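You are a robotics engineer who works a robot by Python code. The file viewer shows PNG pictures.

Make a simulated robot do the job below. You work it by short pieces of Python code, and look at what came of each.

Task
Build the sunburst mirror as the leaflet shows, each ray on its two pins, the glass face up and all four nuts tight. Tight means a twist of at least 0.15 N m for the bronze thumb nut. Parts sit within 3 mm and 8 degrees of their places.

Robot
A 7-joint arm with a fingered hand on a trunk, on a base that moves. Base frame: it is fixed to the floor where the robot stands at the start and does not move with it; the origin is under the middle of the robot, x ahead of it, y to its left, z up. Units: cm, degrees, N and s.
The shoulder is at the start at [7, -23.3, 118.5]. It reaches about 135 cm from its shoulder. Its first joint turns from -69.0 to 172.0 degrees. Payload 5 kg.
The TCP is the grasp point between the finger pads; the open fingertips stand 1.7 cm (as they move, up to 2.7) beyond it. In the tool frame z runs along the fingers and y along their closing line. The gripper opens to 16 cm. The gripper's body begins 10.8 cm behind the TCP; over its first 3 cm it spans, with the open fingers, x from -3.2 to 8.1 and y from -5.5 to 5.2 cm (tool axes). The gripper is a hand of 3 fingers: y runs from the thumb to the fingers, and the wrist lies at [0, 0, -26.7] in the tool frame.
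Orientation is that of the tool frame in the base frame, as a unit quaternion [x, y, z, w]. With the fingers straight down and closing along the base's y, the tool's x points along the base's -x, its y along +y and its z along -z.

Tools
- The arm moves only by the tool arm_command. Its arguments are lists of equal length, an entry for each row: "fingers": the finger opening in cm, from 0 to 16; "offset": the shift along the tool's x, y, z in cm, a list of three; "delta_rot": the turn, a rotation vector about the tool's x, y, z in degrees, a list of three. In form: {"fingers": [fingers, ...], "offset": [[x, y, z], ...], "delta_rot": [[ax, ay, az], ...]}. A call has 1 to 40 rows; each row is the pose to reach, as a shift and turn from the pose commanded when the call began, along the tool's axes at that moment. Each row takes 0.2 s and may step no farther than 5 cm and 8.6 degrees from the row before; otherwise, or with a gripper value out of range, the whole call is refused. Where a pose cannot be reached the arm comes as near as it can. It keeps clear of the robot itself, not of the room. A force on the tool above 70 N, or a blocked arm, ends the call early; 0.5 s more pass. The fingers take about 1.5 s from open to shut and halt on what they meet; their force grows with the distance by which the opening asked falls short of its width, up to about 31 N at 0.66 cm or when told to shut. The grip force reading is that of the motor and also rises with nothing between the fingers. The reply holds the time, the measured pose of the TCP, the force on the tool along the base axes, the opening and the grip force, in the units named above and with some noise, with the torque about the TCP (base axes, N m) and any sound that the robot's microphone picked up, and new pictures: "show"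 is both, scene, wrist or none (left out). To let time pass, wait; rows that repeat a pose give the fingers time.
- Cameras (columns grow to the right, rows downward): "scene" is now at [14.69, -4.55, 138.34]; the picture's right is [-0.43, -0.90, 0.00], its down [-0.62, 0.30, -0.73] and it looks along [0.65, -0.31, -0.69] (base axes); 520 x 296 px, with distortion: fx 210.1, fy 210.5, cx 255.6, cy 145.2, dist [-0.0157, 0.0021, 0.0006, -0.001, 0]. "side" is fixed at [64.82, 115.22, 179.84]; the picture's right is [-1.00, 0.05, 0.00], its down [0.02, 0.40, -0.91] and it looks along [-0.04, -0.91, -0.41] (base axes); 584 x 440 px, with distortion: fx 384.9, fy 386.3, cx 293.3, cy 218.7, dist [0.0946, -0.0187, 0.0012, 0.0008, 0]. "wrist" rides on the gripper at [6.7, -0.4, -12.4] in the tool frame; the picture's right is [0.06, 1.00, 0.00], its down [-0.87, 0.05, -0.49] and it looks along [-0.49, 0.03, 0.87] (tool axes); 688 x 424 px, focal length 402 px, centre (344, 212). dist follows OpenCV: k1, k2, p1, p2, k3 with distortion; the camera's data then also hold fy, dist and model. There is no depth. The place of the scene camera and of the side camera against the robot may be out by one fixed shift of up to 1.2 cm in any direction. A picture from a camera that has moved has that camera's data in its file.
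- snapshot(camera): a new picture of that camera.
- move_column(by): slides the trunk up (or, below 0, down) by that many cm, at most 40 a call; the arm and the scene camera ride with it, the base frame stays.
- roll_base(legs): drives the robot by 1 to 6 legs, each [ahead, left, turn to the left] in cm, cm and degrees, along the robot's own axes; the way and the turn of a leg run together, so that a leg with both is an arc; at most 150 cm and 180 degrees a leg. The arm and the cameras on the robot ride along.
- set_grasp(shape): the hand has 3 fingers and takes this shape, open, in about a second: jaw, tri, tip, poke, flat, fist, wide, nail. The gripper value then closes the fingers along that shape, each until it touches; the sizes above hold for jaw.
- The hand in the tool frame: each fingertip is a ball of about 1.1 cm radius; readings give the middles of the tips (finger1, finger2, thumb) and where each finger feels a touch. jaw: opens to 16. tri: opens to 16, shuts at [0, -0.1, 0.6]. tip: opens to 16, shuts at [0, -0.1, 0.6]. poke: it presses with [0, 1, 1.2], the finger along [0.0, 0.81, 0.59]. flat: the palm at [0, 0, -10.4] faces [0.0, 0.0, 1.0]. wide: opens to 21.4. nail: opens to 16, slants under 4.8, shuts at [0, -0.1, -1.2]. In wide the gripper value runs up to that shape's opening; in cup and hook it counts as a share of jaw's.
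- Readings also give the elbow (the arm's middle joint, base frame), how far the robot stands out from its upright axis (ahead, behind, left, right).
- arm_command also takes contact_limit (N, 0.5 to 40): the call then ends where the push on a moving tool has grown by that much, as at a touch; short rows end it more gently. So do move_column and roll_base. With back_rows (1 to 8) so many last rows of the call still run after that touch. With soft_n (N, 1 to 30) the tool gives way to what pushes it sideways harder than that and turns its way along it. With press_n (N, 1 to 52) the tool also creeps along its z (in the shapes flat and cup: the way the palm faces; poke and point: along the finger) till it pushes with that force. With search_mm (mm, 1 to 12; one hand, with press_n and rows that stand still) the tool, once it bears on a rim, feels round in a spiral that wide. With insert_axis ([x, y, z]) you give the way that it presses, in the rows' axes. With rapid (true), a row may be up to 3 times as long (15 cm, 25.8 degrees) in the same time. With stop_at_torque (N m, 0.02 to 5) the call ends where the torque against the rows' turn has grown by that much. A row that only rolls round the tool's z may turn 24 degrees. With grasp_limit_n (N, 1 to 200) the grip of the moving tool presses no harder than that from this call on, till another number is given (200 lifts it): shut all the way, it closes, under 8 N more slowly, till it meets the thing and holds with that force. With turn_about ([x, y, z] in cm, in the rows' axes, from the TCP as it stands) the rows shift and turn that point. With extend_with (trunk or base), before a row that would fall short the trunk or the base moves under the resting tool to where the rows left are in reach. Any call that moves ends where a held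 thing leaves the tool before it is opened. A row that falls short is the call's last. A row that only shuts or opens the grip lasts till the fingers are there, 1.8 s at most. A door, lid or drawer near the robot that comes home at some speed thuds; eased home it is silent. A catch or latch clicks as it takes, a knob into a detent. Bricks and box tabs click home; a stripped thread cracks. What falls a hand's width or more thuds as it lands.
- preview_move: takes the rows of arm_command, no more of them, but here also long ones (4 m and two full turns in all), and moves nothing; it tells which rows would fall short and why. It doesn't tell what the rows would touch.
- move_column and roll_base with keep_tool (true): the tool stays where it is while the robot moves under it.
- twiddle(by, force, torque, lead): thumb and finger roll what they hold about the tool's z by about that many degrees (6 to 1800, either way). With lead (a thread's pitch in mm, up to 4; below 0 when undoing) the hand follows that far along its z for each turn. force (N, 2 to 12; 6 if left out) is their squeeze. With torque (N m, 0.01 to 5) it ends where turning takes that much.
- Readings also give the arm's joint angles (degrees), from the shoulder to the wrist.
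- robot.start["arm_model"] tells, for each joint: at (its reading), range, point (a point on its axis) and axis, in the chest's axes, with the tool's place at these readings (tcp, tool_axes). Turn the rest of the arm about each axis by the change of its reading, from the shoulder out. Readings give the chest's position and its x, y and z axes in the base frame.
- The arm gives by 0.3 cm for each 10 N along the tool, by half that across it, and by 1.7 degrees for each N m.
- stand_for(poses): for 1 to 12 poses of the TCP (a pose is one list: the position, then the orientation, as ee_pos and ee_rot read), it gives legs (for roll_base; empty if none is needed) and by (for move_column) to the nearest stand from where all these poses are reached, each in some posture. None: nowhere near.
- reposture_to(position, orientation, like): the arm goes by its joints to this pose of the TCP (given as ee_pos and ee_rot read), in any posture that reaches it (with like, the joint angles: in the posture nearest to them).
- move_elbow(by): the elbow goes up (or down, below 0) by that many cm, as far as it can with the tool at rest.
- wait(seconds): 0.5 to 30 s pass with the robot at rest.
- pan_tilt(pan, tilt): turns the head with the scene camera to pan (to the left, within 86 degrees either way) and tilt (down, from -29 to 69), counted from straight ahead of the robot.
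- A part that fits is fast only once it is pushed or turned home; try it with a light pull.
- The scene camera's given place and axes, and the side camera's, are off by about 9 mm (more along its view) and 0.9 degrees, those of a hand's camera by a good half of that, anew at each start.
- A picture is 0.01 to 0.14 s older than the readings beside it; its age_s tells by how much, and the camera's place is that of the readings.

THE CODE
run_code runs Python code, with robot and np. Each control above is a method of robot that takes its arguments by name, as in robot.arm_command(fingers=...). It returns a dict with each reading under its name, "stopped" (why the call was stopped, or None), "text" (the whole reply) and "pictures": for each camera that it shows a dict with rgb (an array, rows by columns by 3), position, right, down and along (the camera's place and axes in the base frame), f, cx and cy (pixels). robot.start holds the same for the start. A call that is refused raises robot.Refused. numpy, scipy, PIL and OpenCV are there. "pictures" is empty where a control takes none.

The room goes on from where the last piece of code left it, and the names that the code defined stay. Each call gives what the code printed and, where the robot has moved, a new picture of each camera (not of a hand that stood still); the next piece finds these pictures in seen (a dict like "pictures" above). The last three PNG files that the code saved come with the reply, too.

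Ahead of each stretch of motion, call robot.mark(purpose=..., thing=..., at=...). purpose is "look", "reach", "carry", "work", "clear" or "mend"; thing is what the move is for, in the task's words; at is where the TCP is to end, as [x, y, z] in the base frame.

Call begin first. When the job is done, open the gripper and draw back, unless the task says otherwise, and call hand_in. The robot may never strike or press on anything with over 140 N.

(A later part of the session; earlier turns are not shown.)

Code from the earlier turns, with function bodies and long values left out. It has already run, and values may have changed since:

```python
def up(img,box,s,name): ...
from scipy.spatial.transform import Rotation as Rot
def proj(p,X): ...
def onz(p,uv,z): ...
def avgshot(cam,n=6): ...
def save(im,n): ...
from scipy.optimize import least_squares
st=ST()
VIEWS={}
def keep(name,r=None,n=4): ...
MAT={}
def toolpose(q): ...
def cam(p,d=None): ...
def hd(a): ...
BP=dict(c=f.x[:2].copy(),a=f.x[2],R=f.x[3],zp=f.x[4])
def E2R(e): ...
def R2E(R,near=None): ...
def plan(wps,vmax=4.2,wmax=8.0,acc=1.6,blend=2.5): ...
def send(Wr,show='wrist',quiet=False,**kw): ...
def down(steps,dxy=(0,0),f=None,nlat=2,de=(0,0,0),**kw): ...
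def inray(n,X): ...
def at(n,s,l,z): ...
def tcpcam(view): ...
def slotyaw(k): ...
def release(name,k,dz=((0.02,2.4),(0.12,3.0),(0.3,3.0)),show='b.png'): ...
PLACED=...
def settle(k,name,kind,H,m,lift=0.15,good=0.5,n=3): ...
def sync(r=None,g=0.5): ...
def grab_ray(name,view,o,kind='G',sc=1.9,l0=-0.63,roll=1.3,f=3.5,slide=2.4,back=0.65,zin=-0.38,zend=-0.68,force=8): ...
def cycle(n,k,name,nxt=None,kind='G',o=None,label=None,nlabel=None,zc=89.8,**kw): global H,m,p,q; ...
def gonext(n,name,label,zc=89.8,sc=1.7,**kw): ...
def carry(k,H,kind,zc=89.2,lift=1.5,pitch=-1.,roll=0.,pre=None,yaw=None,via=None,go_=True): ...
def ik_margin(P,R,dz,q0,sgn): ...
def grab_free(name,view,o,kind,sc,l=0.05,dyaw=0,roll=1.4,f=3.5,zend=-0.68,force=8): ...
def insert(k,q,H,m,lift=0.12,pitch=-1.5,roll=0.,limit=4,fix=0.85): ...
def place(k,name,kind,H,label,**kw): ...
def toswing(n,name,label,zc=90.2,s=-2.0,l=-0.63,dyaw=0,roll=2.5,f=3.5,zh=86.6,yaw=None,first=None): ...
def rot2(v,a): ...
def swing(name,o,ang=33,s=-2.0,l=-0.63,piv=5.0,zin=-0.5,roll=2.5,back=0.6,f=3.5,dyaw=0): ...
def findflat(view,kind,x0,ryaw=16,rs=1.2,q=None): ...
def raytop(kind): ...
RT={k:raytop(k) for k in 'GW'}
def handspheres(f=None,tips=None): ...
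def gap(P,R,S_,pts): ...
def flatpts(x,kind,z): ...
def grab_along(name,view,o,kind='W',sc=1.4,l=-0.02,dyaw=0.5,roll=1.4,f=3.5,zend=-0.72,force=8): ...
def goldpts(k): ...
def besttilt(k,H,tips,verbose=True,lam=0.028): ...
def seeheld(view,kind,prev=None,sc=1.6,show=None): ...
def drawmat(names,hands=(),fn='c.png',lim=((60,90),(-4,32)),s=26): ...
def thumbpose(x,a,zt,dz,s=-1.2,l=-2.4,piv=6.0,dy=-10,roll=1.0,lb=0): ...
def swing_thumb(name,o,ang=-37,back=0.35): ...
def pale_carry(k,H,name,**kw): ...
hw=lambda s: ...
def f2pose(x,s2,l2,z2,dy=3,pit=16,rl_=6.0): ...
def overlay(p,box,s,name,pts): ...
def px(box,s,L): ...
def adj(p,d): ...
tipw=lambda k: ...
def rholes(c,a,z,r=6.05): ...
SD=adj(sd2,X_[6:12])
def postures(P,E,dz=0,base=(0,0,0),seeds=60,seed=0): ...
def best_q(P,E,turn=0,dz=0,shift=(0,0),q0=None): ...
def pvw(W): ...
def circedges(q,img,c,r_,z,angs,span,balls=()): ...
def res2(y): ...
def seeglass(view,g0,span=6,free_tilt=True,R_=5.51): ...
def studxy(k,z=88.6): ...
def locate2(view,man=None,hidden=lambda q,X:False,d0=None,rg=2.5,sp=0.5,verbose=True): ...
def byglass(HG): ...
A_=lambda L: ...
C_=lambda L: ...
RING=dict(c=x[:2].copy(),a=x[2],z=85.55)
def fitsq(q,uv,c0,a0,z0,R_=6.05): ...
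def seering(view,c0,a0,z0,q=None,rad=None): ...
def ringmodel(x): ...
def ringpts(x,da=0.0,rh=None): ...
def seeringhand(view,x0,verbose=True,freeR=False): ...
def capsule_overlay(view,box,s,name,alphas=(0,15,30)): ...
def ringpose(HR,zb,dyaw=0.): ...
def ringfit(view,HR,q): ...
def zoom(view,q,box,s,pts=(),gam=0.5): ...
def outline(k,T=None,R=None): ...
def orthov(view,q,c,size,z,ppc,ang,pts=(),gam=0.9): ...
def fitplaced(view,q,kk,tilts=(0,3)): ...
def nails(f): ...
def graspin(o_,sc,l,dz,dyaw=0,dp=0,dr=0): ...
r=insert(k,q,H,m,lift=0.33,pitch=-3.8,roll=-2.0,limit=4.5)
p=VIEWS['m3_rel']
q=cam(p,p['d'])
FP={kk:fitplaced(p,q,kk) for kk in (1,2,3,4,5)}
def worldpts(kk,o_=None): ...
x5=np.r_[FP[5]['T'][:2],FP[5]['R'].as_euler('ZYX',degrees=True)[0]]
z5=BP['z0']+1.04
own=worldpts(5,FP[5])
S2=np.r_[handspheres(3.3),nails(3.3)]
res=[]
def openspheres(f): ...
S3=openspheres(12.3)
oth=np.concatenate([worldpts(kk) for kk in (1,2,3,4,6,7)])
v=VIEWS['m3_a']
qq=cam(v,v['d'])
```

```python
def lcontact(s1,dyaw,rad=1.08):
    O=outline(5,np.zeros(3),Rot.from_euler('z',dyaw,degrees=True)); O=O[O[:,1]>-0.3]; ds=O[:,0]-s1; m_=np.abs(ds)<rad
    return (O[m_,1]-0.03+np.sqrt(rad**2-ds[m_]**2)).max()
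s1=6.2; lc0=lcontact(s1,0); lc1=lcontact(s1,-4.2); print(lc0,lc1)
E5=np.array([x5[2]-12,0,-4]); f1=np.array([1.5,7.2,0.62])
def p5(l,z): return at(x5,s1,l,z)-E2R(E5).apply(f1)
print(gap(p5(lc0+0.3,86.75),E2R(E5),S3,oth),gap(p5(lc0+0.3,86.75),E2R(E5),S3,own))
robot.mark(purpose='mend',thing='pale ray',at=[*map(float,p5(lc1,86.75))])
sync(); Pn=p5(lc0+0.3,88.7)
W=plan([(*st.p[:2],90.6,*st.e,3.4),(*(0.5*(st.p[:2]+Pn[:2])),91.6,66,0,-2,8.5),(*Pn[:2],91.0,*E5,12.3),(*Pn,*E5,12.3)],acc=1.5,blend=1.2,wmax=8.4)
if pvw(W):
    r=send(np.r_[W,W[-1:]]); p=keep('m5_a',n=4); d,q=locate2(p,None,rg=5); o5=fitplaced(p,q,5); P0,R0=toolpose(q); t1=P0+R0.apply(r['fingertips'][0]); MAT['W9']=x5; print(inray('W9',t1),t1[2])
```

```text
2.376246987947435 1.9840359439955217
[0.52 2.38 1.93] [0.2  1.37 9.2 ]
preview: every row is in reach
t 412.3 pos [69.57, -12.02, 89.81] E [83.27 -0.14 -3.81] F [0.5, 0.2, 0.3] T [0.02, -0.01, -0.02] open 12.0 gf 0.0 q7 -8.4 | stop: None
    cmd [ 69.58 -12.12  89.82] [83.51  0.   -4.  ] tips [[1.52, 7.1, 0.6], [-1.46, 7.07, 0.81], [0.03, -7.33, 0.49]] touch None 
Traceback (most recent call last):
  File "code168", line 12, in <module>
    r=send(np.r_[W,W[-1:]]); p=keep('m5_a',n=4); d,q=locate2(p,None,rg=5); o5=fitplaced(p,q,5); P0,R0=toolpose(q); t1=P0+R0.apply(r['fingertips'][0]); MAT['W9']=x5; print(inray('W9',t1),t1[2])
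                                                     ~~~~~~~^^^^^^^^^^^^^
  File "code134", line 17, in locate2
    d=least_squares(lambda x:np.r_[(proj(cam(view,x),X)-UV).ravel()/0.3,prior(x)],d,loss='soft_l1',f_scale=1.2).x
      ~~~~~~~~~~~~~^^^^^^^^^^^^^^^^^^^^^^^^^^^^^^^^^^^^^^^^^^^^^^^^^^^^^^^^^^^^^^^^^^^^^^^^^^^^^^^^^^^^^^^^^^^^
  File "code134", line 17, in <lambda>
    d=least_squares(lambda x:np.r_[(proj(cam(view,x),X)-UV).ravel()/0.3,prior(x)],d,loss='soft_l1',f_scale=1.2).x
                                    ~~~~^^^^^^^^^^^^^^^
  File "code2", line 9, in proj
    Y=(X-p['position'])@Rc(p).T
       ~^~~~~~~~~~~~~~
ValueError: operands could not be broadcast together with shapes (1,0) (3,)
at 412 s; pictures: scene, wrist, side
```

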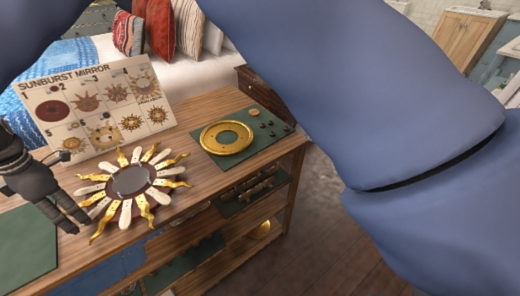

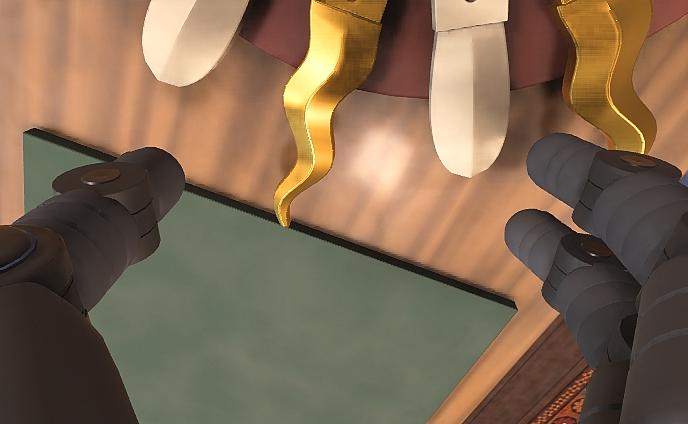

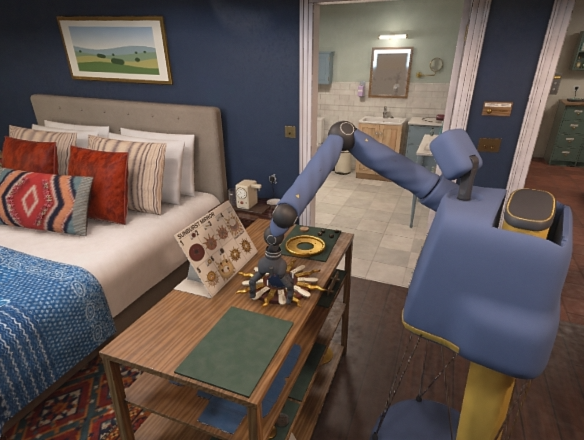

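```python
q=tcpcam(p)
tip5=FP[5]['T']+FP[5]['R'].apply([7.35,0,-0.27]); tip3=FP[3]['T']+FP[3]['R'].apply([7.35,0,-0.27])
print(proj(q,[tip5,tip3]).round(1))
m5=onz(q,[[469,177.3]],tip5[2])[0]; m3=onz(q,[[181,86.3]],tip3[2])[0]; print((m5-tip5).round(2),(m3-tip3).round(2))
off=tip5-m5; P0,R0=toolpose(q); t1=P0+off+R0.apply(r['fingertips'][0]); MAT['W9']=x5; print(inray('W9',t1),t1[2])
def row(l,z): return [*(st.p+at(x5,s1,l,z)-t1),*st.e,12.3]
r=send([row(lc0+0.3,88.1),row(lc0+0.3,87.5),row(lc0+0.3,87.0),row(lc0+0.25,86.75),row(lc0,86.72),row(lc1+0.12,86.72),row(lc1,86.72)],contact_limit=3)
p=keep('m5_b',n=4); q=tcpcam(p)
save(np.hstack([zoom(VIEWS['m5_a'],tcpcam(VIEWS['m5_a']),(400,0,600,230),3,[tip5],gam=0.9),zoom(p,q,(430,0,630,230),3,[tip5,np.r_[BP['c']+16.6*hd(91.34),tip5[2]]],gam=0.9)]),'a.png')
```

```text
[[472.1 174.4]
 [158.1  76. ]]
[0.11 0.13 0.  ] [-0.81  0.43  0.  ]
[[6.183 2.713]] 88.73610593894061
t 414.1 pos [70.49, -11.95, 87.74] E [83.27 -0.14 -3.81] F [0.0, 0.5, 0.3] T [-0.03, -0.01, 0.01] open 12.19 gf 0.1 q7 -9.0 | stop: None
    cmd [ 70.31 -12.04  87.8 ] [83.51  0.   -4.  ] tips [[1.51, 7.18, 0.62], [-1.46, 7.07, 0.81], [0.03, -7.33, 0.49]] touch None
at 414 s; pictures: scene, wrist, side, a.png
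```

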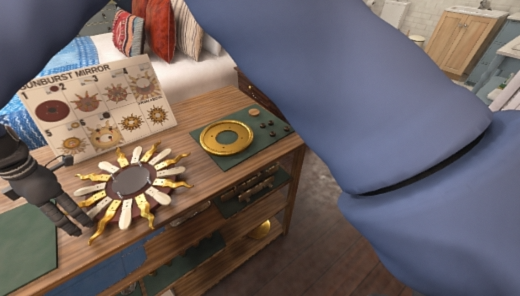

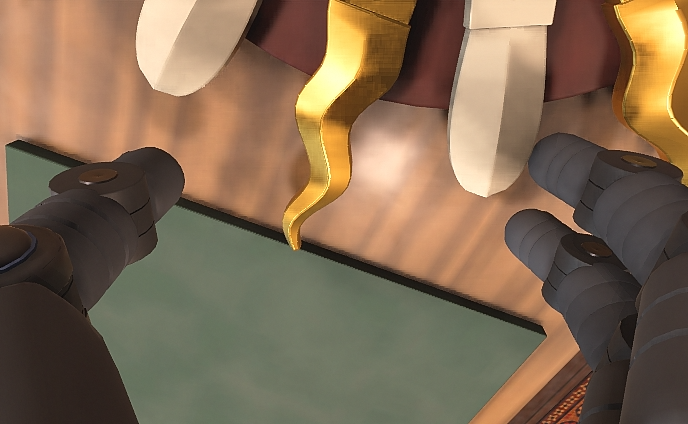

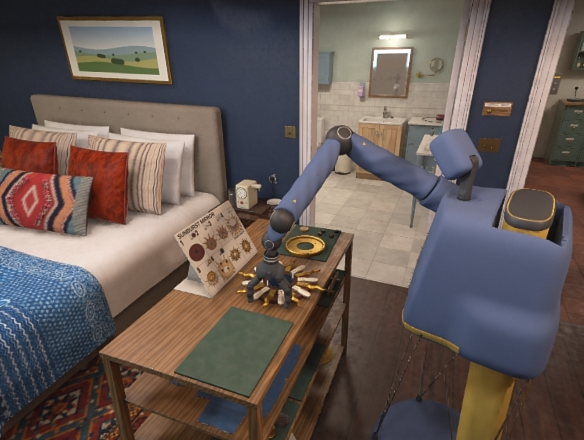

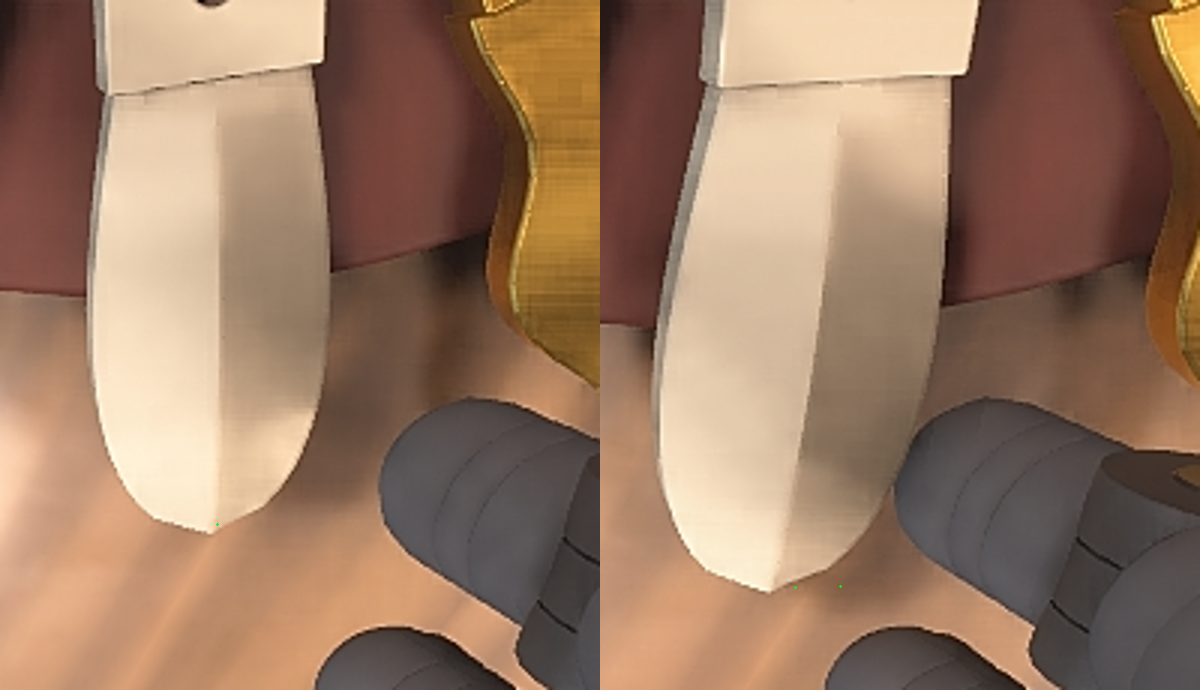

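```python
for nm,pp in (('before',[(219,115,0),(213,533,0),(107,95,0),(324,61,0)]),('after',[(838,125,600),(770,592,600),(720,87,600),(967,74,600)])):
    v=VIEWS['m5_a' if nm=='before' else 'm5_b']; qq=tcpcam(v); x0=400 if nm=='before' else 430
    uv=np.array([[(a-o_)/3+x0-0.5,b/3-0.5] for a,b,o_ in pp]); T_=onz(qq,uv[1:2],z5-0.27)[0]; Cc=onz(qq,uv[2:],z5); mid=Cc.mean(0); e1=Cc[1]-Cc[0]
    print(nm,'axis yaw',(np.degrees(np.arctan2(*(T_-mid)[[1,0]]))-91.34).round(1),'edge yaw',(np.degrees(np.arctan2(e1[1],e1[0]))%360-181.34).round(1),'len',np.linalg.norm((T_-mid)[:2]).round(2),'neck',((mid[:2]-BP['c'])@hd(91.34)).round(2),((mid[:2]-BP['c'])@hd(181.34)).round(2))
```

```text
before axis yaw 4.3 edge yaw 4.0 len 5.84 neck 10.92 0.05
after axis yaw -1.3 edge yaw -1.5 len 5.78 neck 10.89 -0.17
at 414 s; pictures: none, as the robot has not moved
```

```python
PLACED[5]['R']=Rot.from_euler('z',91.34-1.4,degrees=True)
robot.mark(purpose='reach',thing='ring',at=[*map(float,RING['c']),87.4])
sync(); bk=0.25*hd(181)
W=plan([(*(st.p[:2]+bk),st.p[2]+0.5,*st.e,12.3),(*(st.p[:2]+bk),92.0,*st.e,12.3),(*(RING['c']+1.2*hd(70)),91.6,-9.4,0,0.5,12.3),(*RING['c'],89.2,-9.4,0,0.5,12.3)],acc=1.4,blend=[0.3,1.5,1.6],wmax=8.4)
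print(W[:5].round(1))
if pvw(W):
    r=send(W); p=keep('ring_f',n=4); HR=seeringhand(p,np.array([0,0,3.7,-33.1,0.5,0])); P0,R0=toolpose(tcpcam(p)); C=P0+R0.apply(HR[:3]); print(C.round(2))
```

```text
[[ 70.3 -12.   88.4  83.4  -0.1  -3.9  12.3]
 [ 70.2 -12.   90.3  83.4  -0.1  -3.9  12.3]
 [ 69.5 -14.1  92.   79.3  -0.1  -3.7  12.3]
 [ 68.1 -17.9  92.   71.8  -0.1  -3.4  12.3]
 [ 66.8 -21.8  91.9  64.4  -0.1  -3.   12.3]]
preview: every row is in reach
t 418.5 pos [52.85, -60.92, 89.33] E [-9.17  0.14  0.33] F [0.4, -0.3, 0.5] T [-0.02, -0.01, 0.01] open 12.19 gf 0.0 q7 41.7 | stop: None
    cmd [ 52.8  -60.96  89.2 ] [-9.4  0.   0.5] tips [[1.51, 7.18, 0.62], [-1.46, 7.07, 0.81], [0.03, -7.33, 0.49]] touch None 
ring in hand [  0.08  -0.09   3.72 -32.91   0.46  -0.18] hole r 0.387 rms 0.13
[ 52.75 -60.98  85.61]
at 419 s; pictures: scene, wrist, side
```

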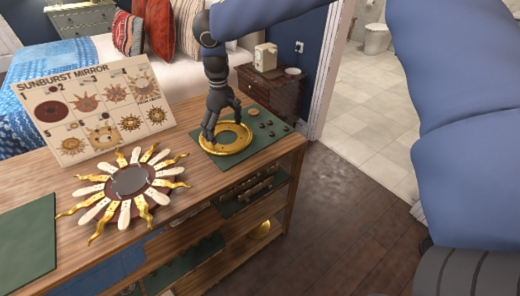

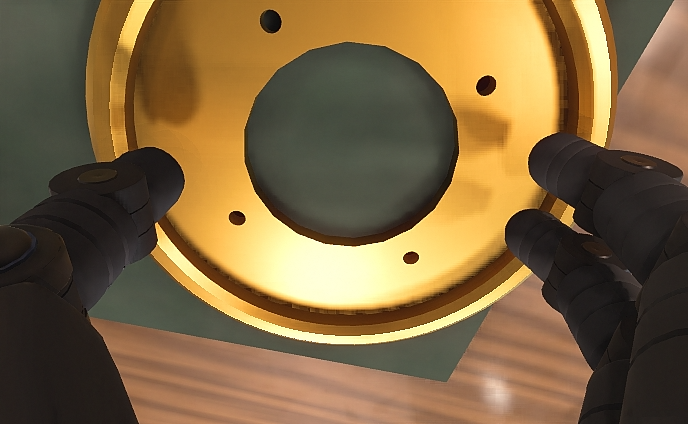

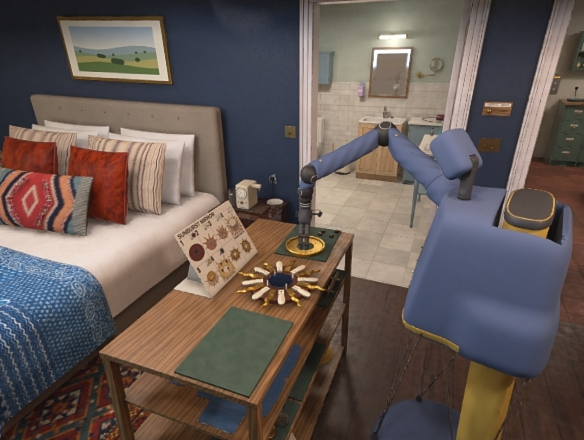

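```python
dxy=C[:2]-P0[:2]+0.05*hd(st.e[0]+90)
r=down([0.3,0.45,0.45,0.3,0.2,0.12,0.1,0.08],dxy=dxy,nlat=2,de=(0,-0.1,0.15),f=12.3,contact_limit=3.5,show=None)
a=st.p.copy(); r=send([[*a,*st.e,13.1],[*a,*st.e,14.1],[*a,*st.e,14.1]]); p=keep('ring_g',n=4); HR=seeringhand(p,np.array([0,0,1.85,-32.9,0.4,0]))
sdn=avgshot('side',16); pts=np.concatenate([outline(k_)[::2] for k_ in range(16)])
sc5=avgshot('scene',12)
Ks=np.array([tipw(k_) for k_ in (1,3,5,7,9,11,13,15)]); print(proj(sc5,Ks).round(1))
save(orthov(sdn,SD,BP['c'],(44,44),86.8,22,-21.16,pts),'a.png'); save(zoom(sc5,sc5,(45,130,205,255),7,gam=0.9),'b.png')
```

```text
t 420.9 pos [52.52, -61.03, 87.25] E [-9.18  0.03  0.34] F [-0.4, -0.6, 1.2] T [0.02, -0.02, -0.01] open 12.22 gf 0.1 q7 41.7 | stop: stopped in row 8: the force on the tool changed by as much as was asked; the commanded pose now lies on the row's line, as far along as the tool got
    cmd [ 52.71 -60.97  87.25] [-9.4  -0.1   0.65] tips [[1.51, 7.18, 0.62], [-1.46, 7.07, 0.81], [0.03, -7.33, 0.49]] touch [None, [-1.54, 7.68, 1.72], [0.07, -7.98, 1.68]] 
t 422.8 pos [52.53, -61.0, 87.28] E [-9.18  0.02  0.23] F [0.4, 0.6, 2.4] T [-0.07, 0.05, -0.04] open 13.78 gf 0.0 q7 41.7 | stop: None
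    cmd [ 52.71 -60.97  87.25] [-9.4  -0.1   0.65] tips [[1.48, 7.76, 0.64], [-1.5, 7.75, 0.73], [0.04, -7.9, 0.57]] touch [[2.06, 8.71, 0.75], [-2.09, 8.82, 0.76], [0.04, -9.17, 0.7]] 
ring in hand [ -0.01  -0.16   1.84 -32.89   0.42  -0.17] hole r 0.389 rms 0.11
[[ 93.3 157.6]
 [ 65.9 188.3]
 [ 71.8 219.2]
 [116.3 223.9]
 [163.2 197.4]
 [179.1 164.3]
 [164.3 144. ]
 [131.5 141.7]]
at 423 s; pictures: scene, wrist, side, a.png, b.png
```

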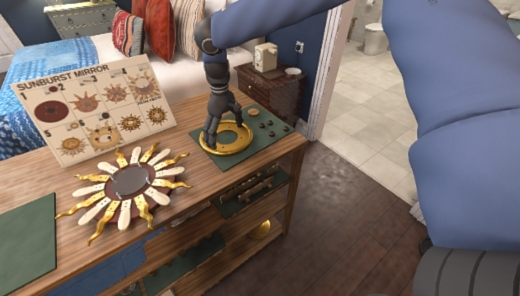

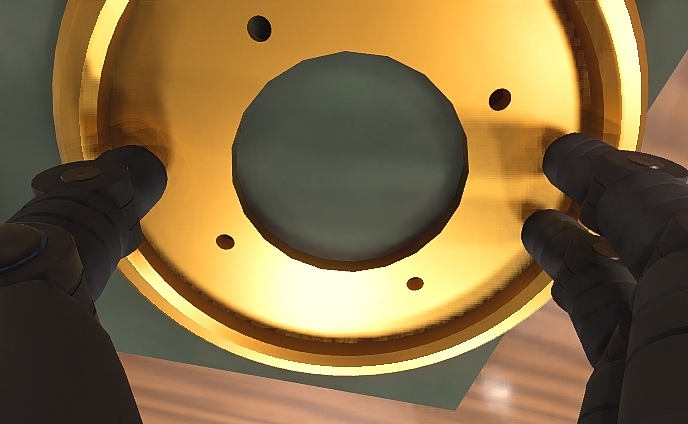

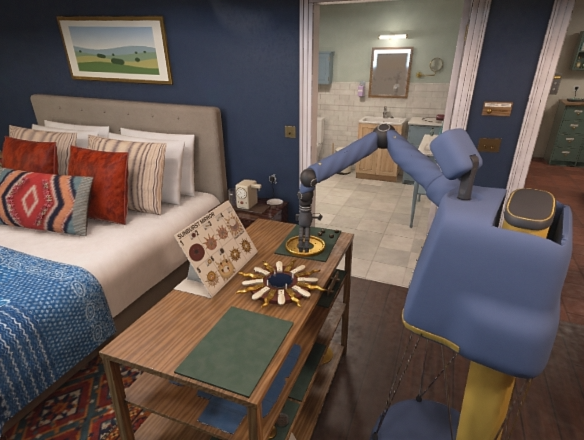

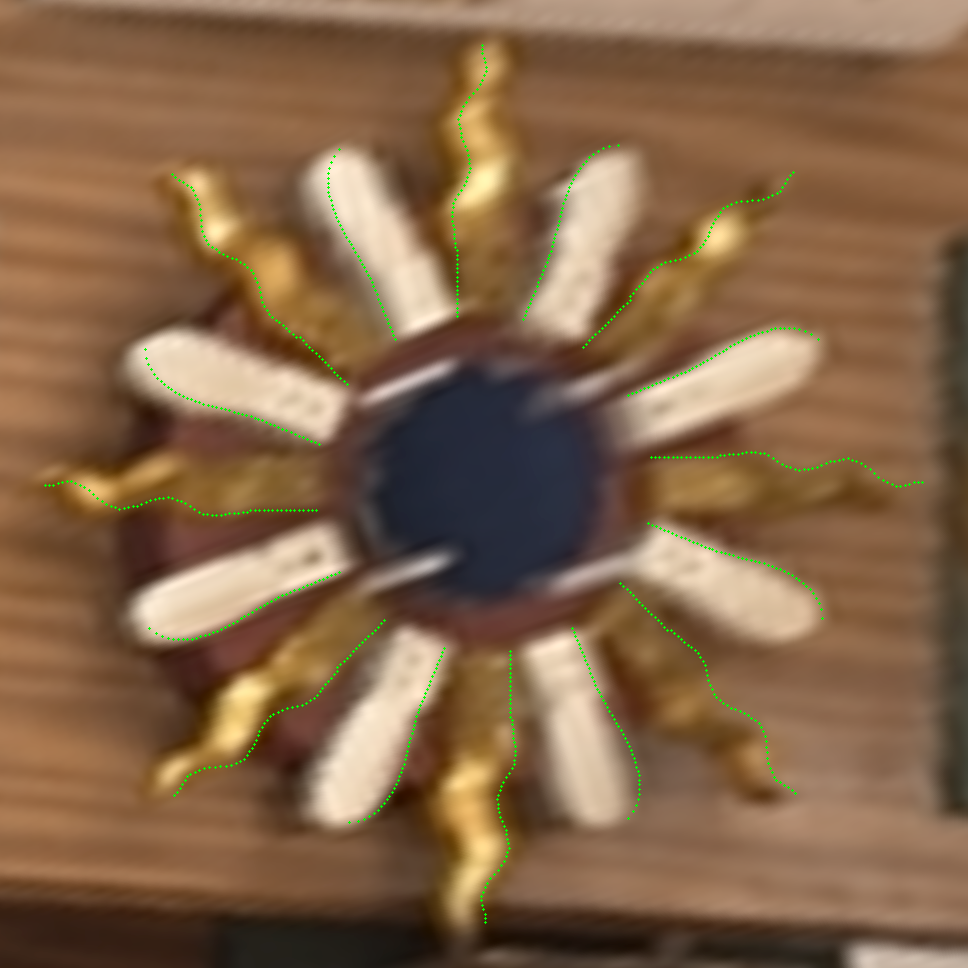

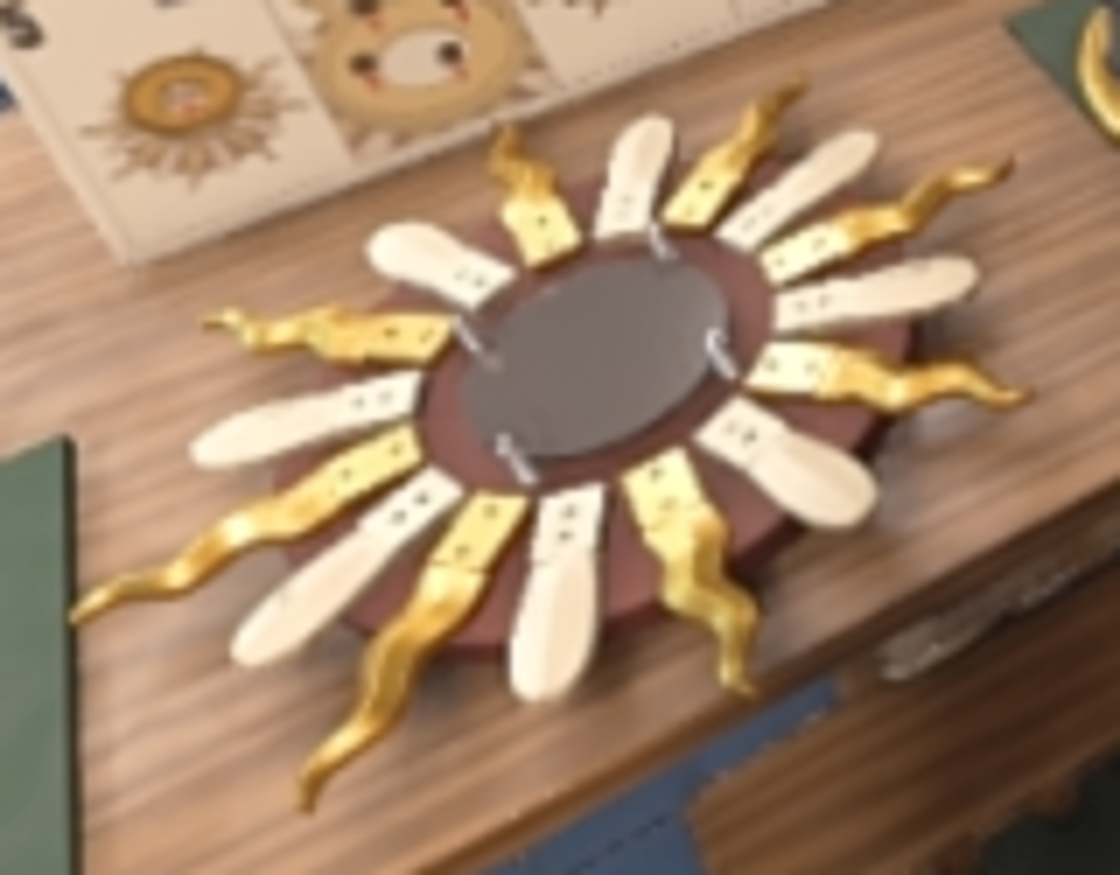

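```python
robot.mark(purpose='carry',thing='ring',at=[65.8,-28.0,89.6])
HRe=HR.copy(); HRe[1]=0.1; HRe[4]=-0.1; Pt,et,Rt=ringpose(HRe,89.05); print(Pt,et)
sync(); dv=(Pt[:2]-st.p[:2])/np.linalg.norm(Pt[:2]-st.p[:2])
W=plan([(*st.p[:2],90.0,*st.e,14.1),(*(st.p[:2]+2.0*dv),92.7,*st.e,14.1),(*(Pt[:2]-0.8*dv),92.7,*et,14.1),(*Pt,*et,14.1)],acc=0.55,blend=1.4,vmax=3.0)
if pvw(W):
    r=send(W); p=keep('ring_hover2',n=8); HR=seeringhand(p,HRe); q=tcpcam(p); print(ringfit(p,HR,q).round(2))
    sp=np.array([studxy(k)+np.r_[0.2*hd(a),0] for k in (2,6,10,14) for a in range(0,360,20)])
    save(np.hstack([zoom(p,q,(245,7,285,47),14,sp),zoom(p,q,(485,77,525,117),14,sp)]),'a.png')
    gp=[np.r_[BP['c']+[0.03,0.06]+5.52*hd(a),86.97] for a in range(0,360,4)]+[PLACED[k]['T']+PLACED[k]['R'].apply([7.35,0,-0.2]) for k in range(1,16,2)]
    save(zoom(p,q,(170,180,570,424),3.4,gp,gam=0.8),'b.png')
```

```text
[ 65.773 -28.085  91.69 ] [-9.052  0.17  -0.1  ]
preview: every row is in reach
t 427.0 pos [66.22, -28.02, 91.82] E [-9.29  0.02  0.23] F [0.5, 0.6, -1.2] T [0.0, 0.01, 0.0] open 13.83 gf 0.1 q7 67.2 | stop: None
    cmd [ 65.77 -28.09  91.69] [-9.05  0.17 -0.1 ] tips [[1.43, 7.96, 0.67], [-1.54, 8.0, 0.6], [-0.03, -7.76, 0.5]] touch [[2.15, 9.05, 0.77], [-2.14, 8.98, 0.73], [0.0, -8.9, 0.67]] 
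ring in hand [ -0.03   0.1    1.83 -32.9   -0.15  -0.51] hole r 0.388 rms 0.18
[[ 0.49  0.06 89.25]
 [ 0.5   0.09 89.19]
 [ 0.47  0.1  89.12]
 [ 0.45  0.07 89.18]]
at 427 s; pictures: scene, wrist, side, a.png, b.png
```

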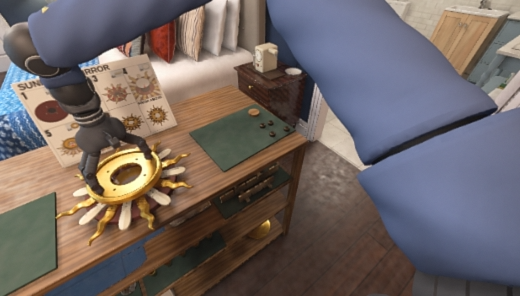

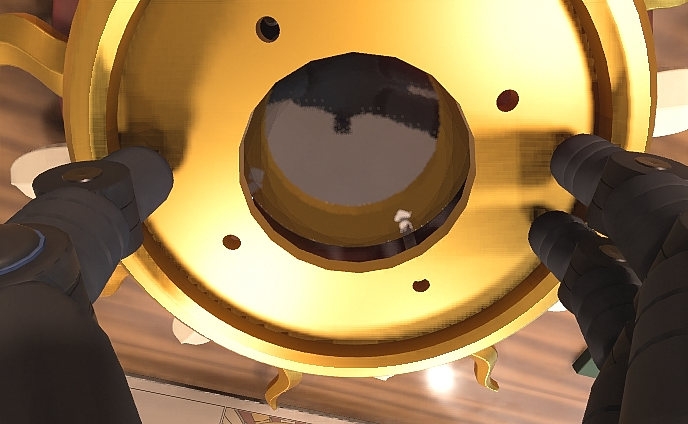

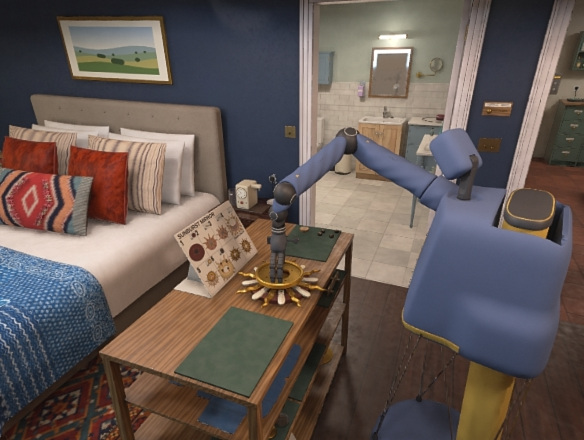

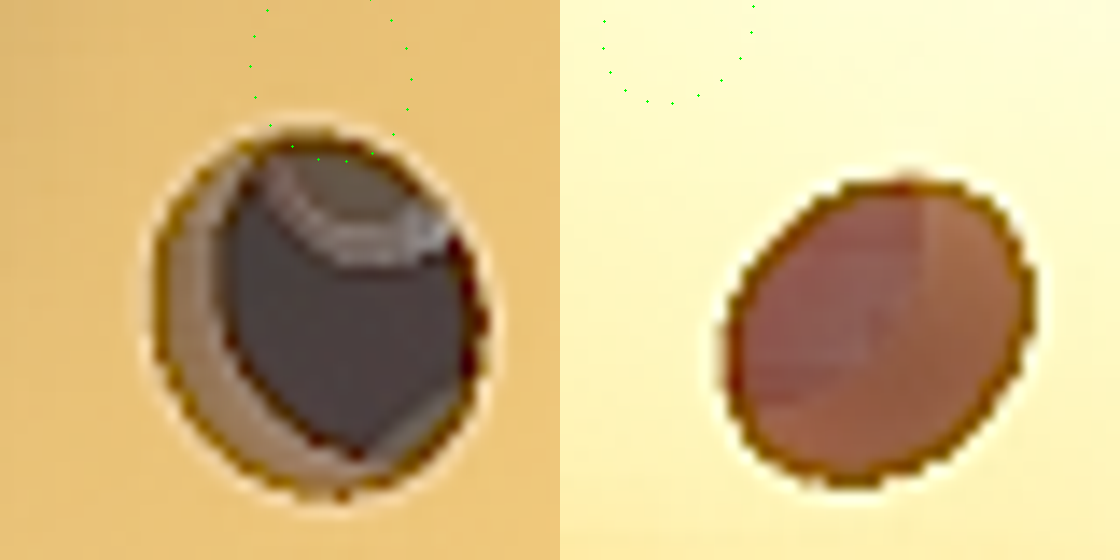

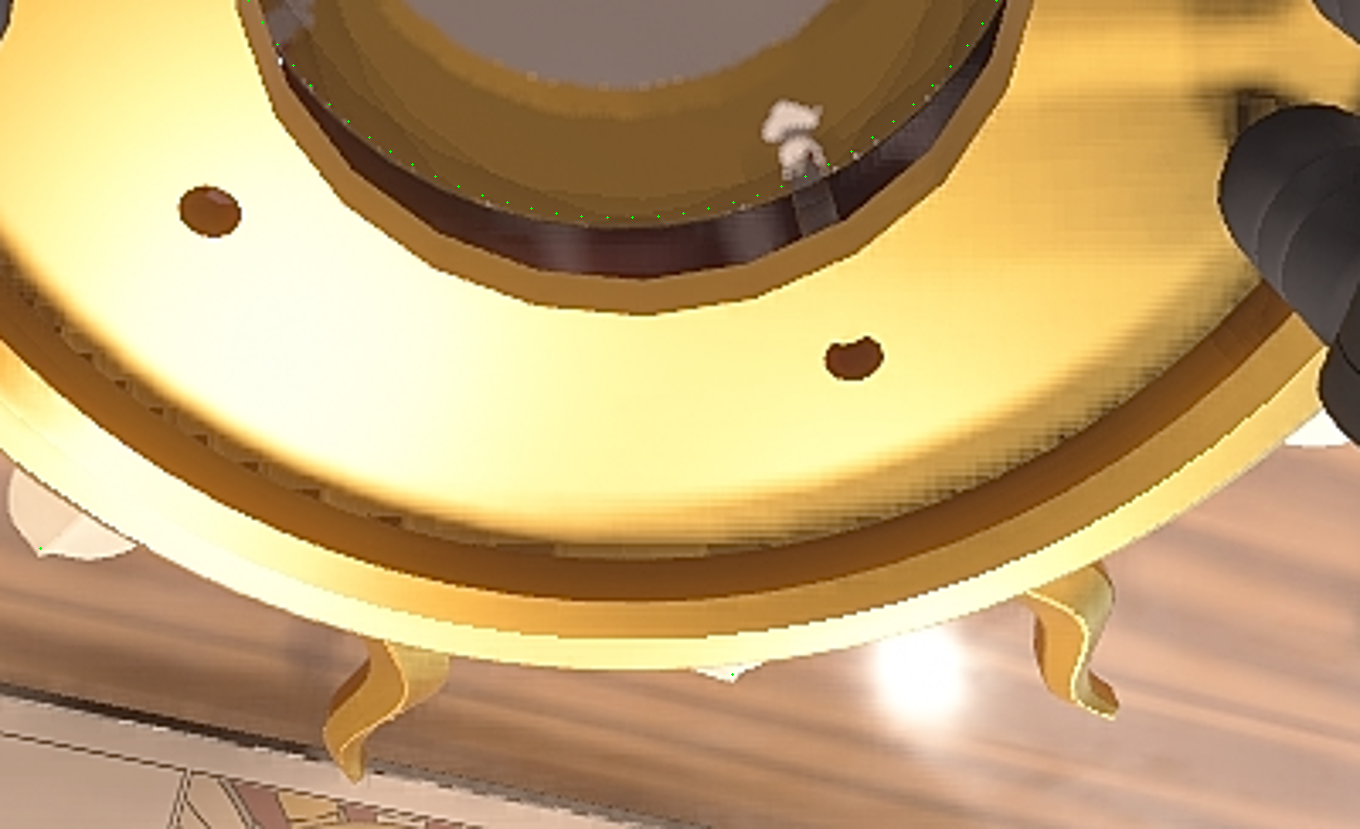

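```python
def locring(view,stud_uv,tips_uv):
    X=[studxy(10)]+[PLACED[k_]['T']+PLACED[k_]['R'].apply([7.35,0,-0.2]) for k_ in tips_uv]; UV=[stud_uv]+list(tips_uv.values()); X=np.array(X); UV=np.array(UV); w=np.array([1/0.6]+[1/1.2]*len(tips_uv))[:,None]
    d=least_squares(lambda x:np.r_[((proj(cam(view,x),X)-UV)*w).ravel(),x[:3]/[0.15,0.15,0.15],x[3:]/[0.15,0.15,0.08]],np.zeros(6)).x; q=cam(view,d); print('d',d.round(2),(proj(q,X)-UV).round(1).tolist()); return q
q=locring(p,px((245,7),14,[(355,135)])[0],{15:px((170,180),3.4,[(42,553)])[0],1:px((170,180),3.4,[(733,681)])[0]}); mf=ringfit(p,HR,q); print(mf.round(2))
P0,R0=toolpose(q); Pt,et,Rt=ringpose(HR,88.85); de=et-R2E(R0,st.e[0]); print((Pt-P0).round(2),de.round(2))
dP=Pt-P0
r=send([[*(st.p+dP*[0.6,0.6,0.3]),*(st.e+0.6*de),14.1],[*(st.p+dP),*(st.e+de),14.1],[*(st.p+dP),*(st.e+de),14.1]])
p=keep('ring_hover3',n=8); HR=seeringhand(p,HR); q=tcpcam(p); print(ringfit(p,HR,q).round(2))
save(np.hstack([zoom(p,q,(245,7,285,47),14,sp),zoom(p,q,(485,77,525,117),14,sp)]),'a.png'); save(zoom(p,q,(170,180,570,424),3.4,gp,gam=0.8),'b.png')
```

```text
d [-0.01  0.04  0.04 -0.13 -0.03 -0.  ] [[-0.1, -0.1], [0.4, 0.3], [0.1, -0.2]]
[[ 0.34  0.03 89.24]
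 [ 0.35  0.06 89.19]
 [ 0.33  0.07 89.12]
 [ 0.31  0.05 89.17]]
[-0.31 -0.04 -0.33] [ 0.19  0.45 -0.36]
t 428.0 pos [65.8, -28.07, 91.43] E [-8.72  0.47  0.19] F [-0.4, 0.5, -1.6] T [0.01, 0.02, 0.0] open 13.93 gf 0.1 q7 66.7 | stop: None
    cmd [ 65.46 -28.13  91.36] [-8.86  0.62 -0.46] tips [[1.47, 7.97, 0.64], [-1.52, 7.98, 0.68], [0.07, -7.74, 0.63]] touch [[2.11, 9.02, 0.69], [-2.04, 9.05, 0.66], [0.0, -8.88, 0.67]] 
ring in hand [ -0.01   0.1    1.84 -32.9   -0.11   0.4 ] hole r 0.388 rms 0.11
[[-0.01  0.07 88.73]
 [-0.03  0.02 88.86]
 [ 0.02 -0.   88.85]
 [ 0.03  0.05 88.71]]
at 428 s; pictures: scene, wrist, side, a.png, b.png
```

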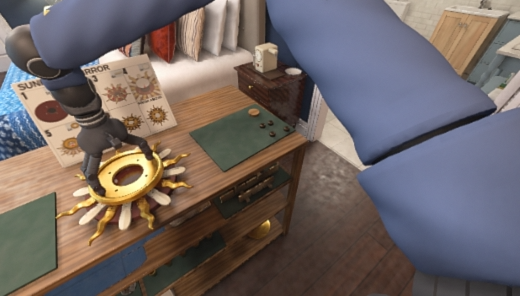

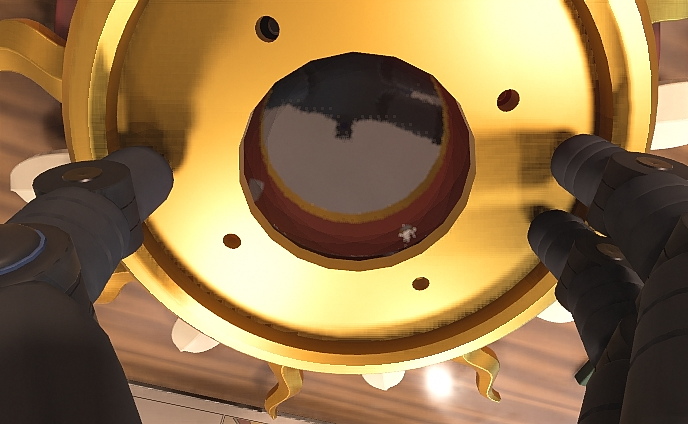

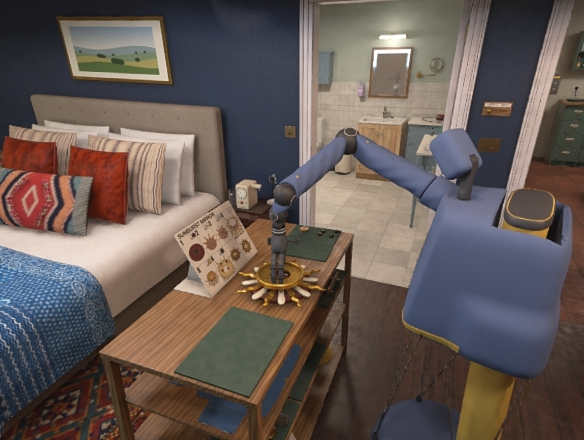

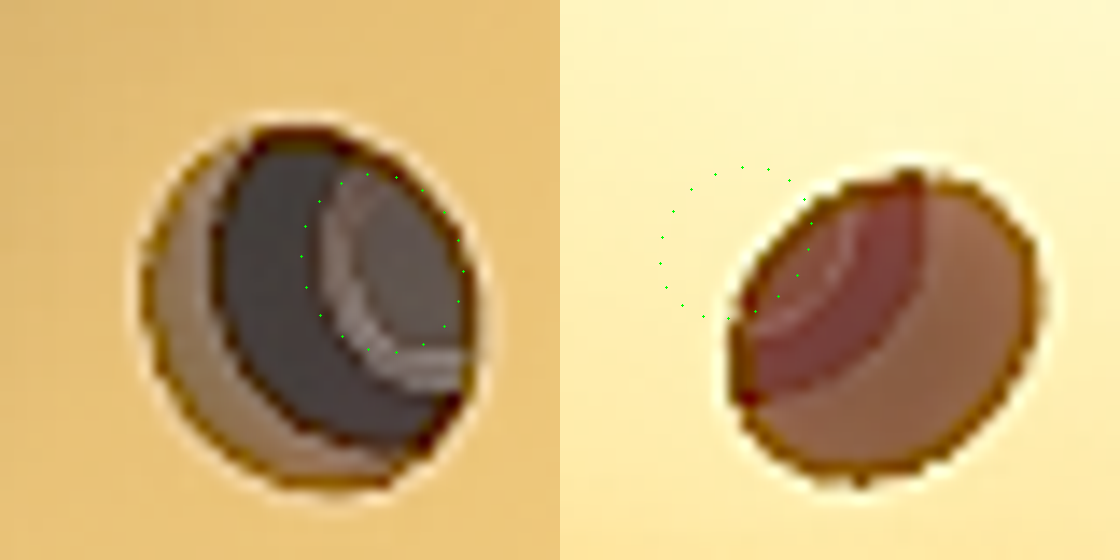

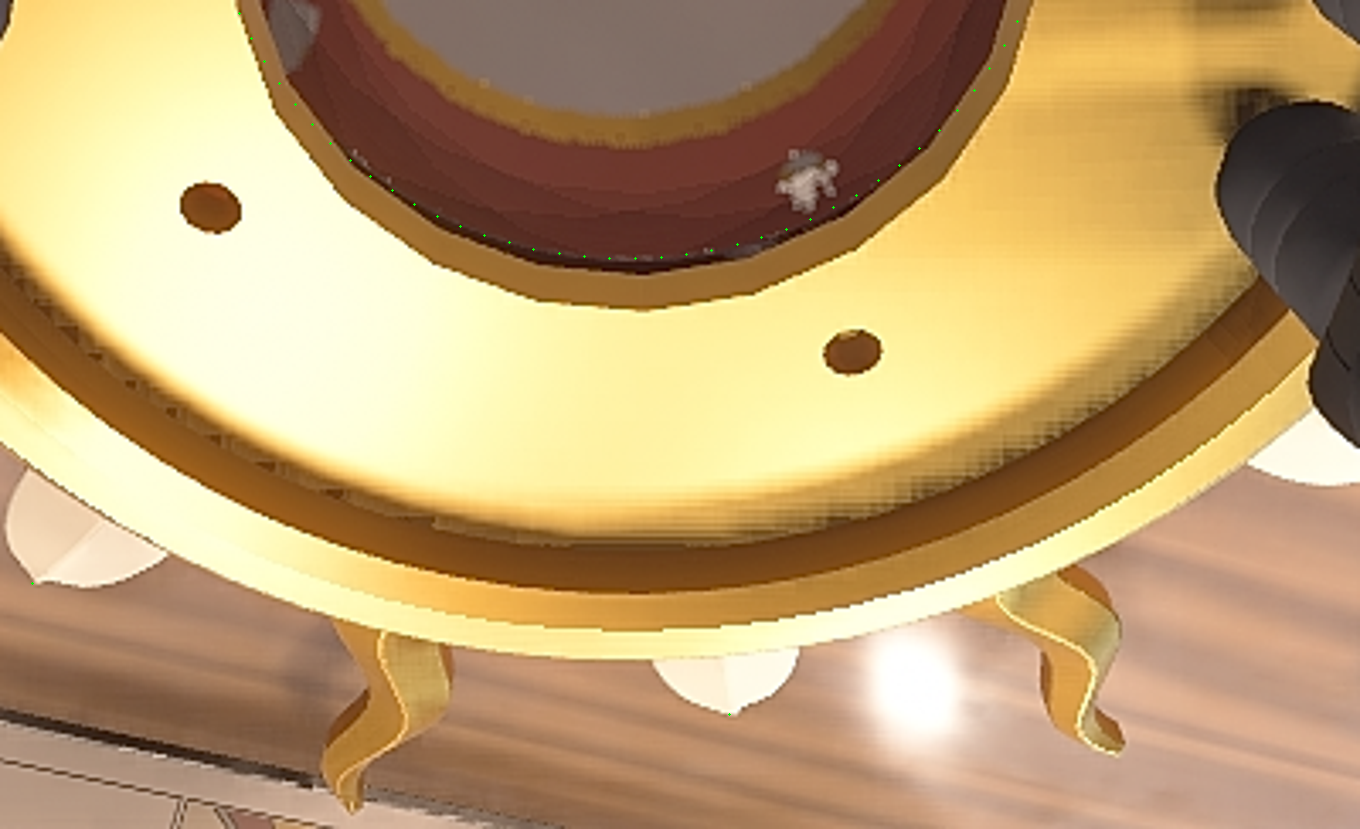

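```python
X=np.array([studxy(10),studxy(6)]+[PLACED[k_]['T']+PLACED[k_]['R'].apply([7.35,0,-0.2]) for k_ in (15,1)]); UV=np.r_[px((245,7),14,[(432,260)]),px((485,77),14,[(200,231)]),px((170,180),3.4,[(34,583),(730,716)])]; w=np.array([1/0.5,1/0.9,1/1.2,1/1.2])[:,None]
d=least_squares(lambda x:np.r_[((proj(cam(p,x),X)-UV)*w).ravel(),x[:3]/[0.15,0.15,0.15],x[3:]/[0.15,0.15,0.08]],np.zeros(6)).x; q=cam(p,d); print(d.round(2),(proj(q,X)-UV).round(1).tolist()); mf=ringfit(p,HR,q); print(mf.round(2))
dxy=-mf[:,:2].mean(0); zb=mf[:,2].mean()
r=down([0,0.1,0.1,0.1,0.12,0.15,0.2],dxy=dxy,nlat=1,de=(-0.15,-0.35,0),f=14.1,contact_limit=3.5)
p=keep('ring_down',n=6); HR=seeringhand(p,HR); q=tcpcam(p); print(ringfit(p,HR,q).round(2))
save(np.hstack([zoom(p,q,(245,7,285,47),14,sp),zoom(p,q,(485,77,525,117),14,sp)]),'a.png')
```

```text
[ 0.03  0.07  0.1   0.01 -0.12  0.04] [[-0.4, -0.1], [0.6, 0.8], [0.8, -0.3], [0.9, -0.6]]
[[-0.02 -0.02 88.75]
 [-0.04 -0.08 88.9 ]
 [ 0.02 -0.11 88.88]
 [ 0.04 -0.05 88.74]]
t 429.9 pos [65.67, -28.23, 90.93] E [-8.83 -0.01 -0.11] F [0.4, 0.4, -1.5] T [0.02, -0.05, 0.0] open 13.95 gf 0.1 q7 67.0 | stop: None
    cmd [ 65.46 -28.06  90.59] [-9.01  0.27 -0.46] tips [[1.48, 8.03, 0.74], [-1.51, 7.99, 0.68], [-0.08, -7.67, 0.56]] touch [[2.03, 9.02, 0.64], [-2.06, 9.08, 0.67], [-0.09, -8.79, 0.7]] 
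ring in hand [ -0.02   0.14   1.85 -32.9   -0.3   -0.26] hole r 0.388 rms 0.1
[[-0.09 -0.08 88.31]
 [-0.1  -0.11 88.28]
 [-0.07 -0.13 88.24]
 [-0.06 -0.09 88.28]]
at 430 s; pictures: scene, wrist, side, a.png
```

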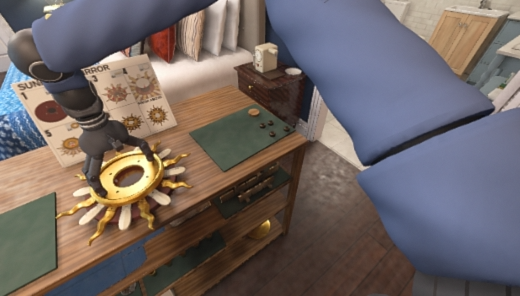

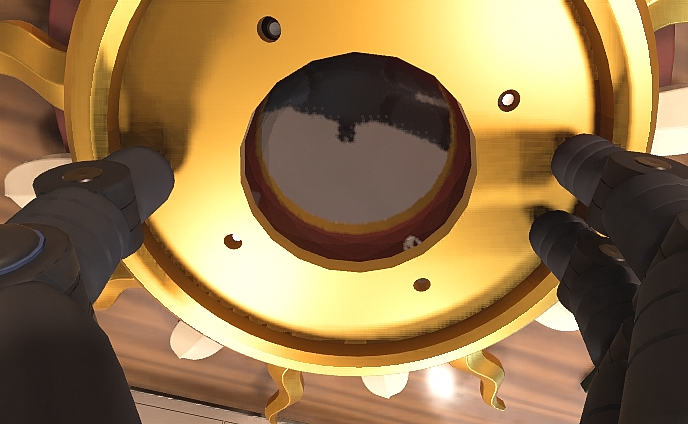

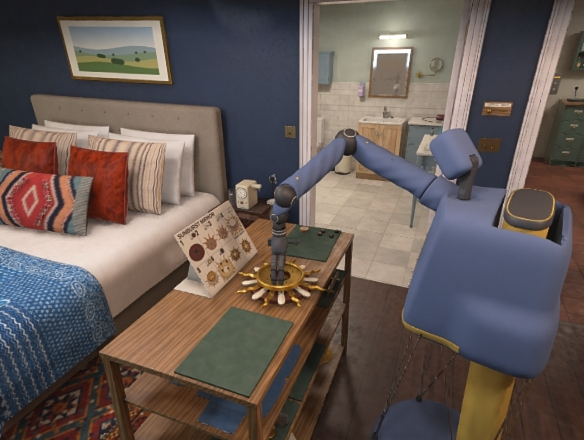

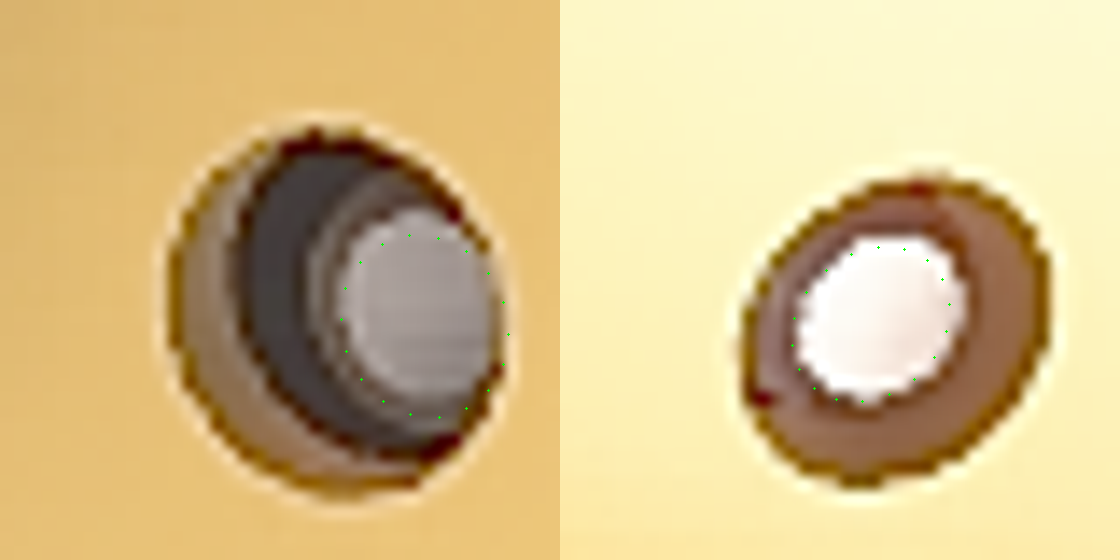

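```python
r=down([0.15,0.25,0.25,0.25,0.2,0.15,0.12,0.1,0.1,0.1],dxy=(0.04,0.08),nlat=1,f=14.1,contact_limit=5.5)
p=keep('ring_down2',n=6); HR=seeringhand(p,HR); q=tcpcam(p); print(ringfit(p,HR,q).round(2)); up(p['rgb'],(0,0,688,424),2,'a.png')
```

```text
t 432.2 pos [65.78, -28.21, 89.84] E [-9.52  0.01 -1.27] F [-0.3, -2.8, 4.4] T [-0.37, 0.05, 0.0] open 14.76 gf 0.0 q7 68.4 | stop: stopped in row 9: the force on the tool passed its limit at 128 N (the readings are from after the stop); the commanded pose is now the measured one
    cmd [ 65.78 -28.21  89.84] [-9.26  0.14 -0.86] tips [[1.45, 9.21, 0.25], [-1.57, 8.59, 0.42], [0.06, -8.98, 0.18]] touch [None, None, [0.0, -8.8, 1.23]] 
ring in hand [  0.13   0.71   1.91 -34.13  -4.09  -3.96] hole r 0.329 rms 0.0
[[-0.02  0.56 87.63]
 [-0.05  0.46 87.13]
 [ 0.09  0.43 86.6 ]
 [ 0.11  0.53 87.1 ]]
at 433 s; hardest force stop 128 N; pictures: scene, wrist, side, a.png
```

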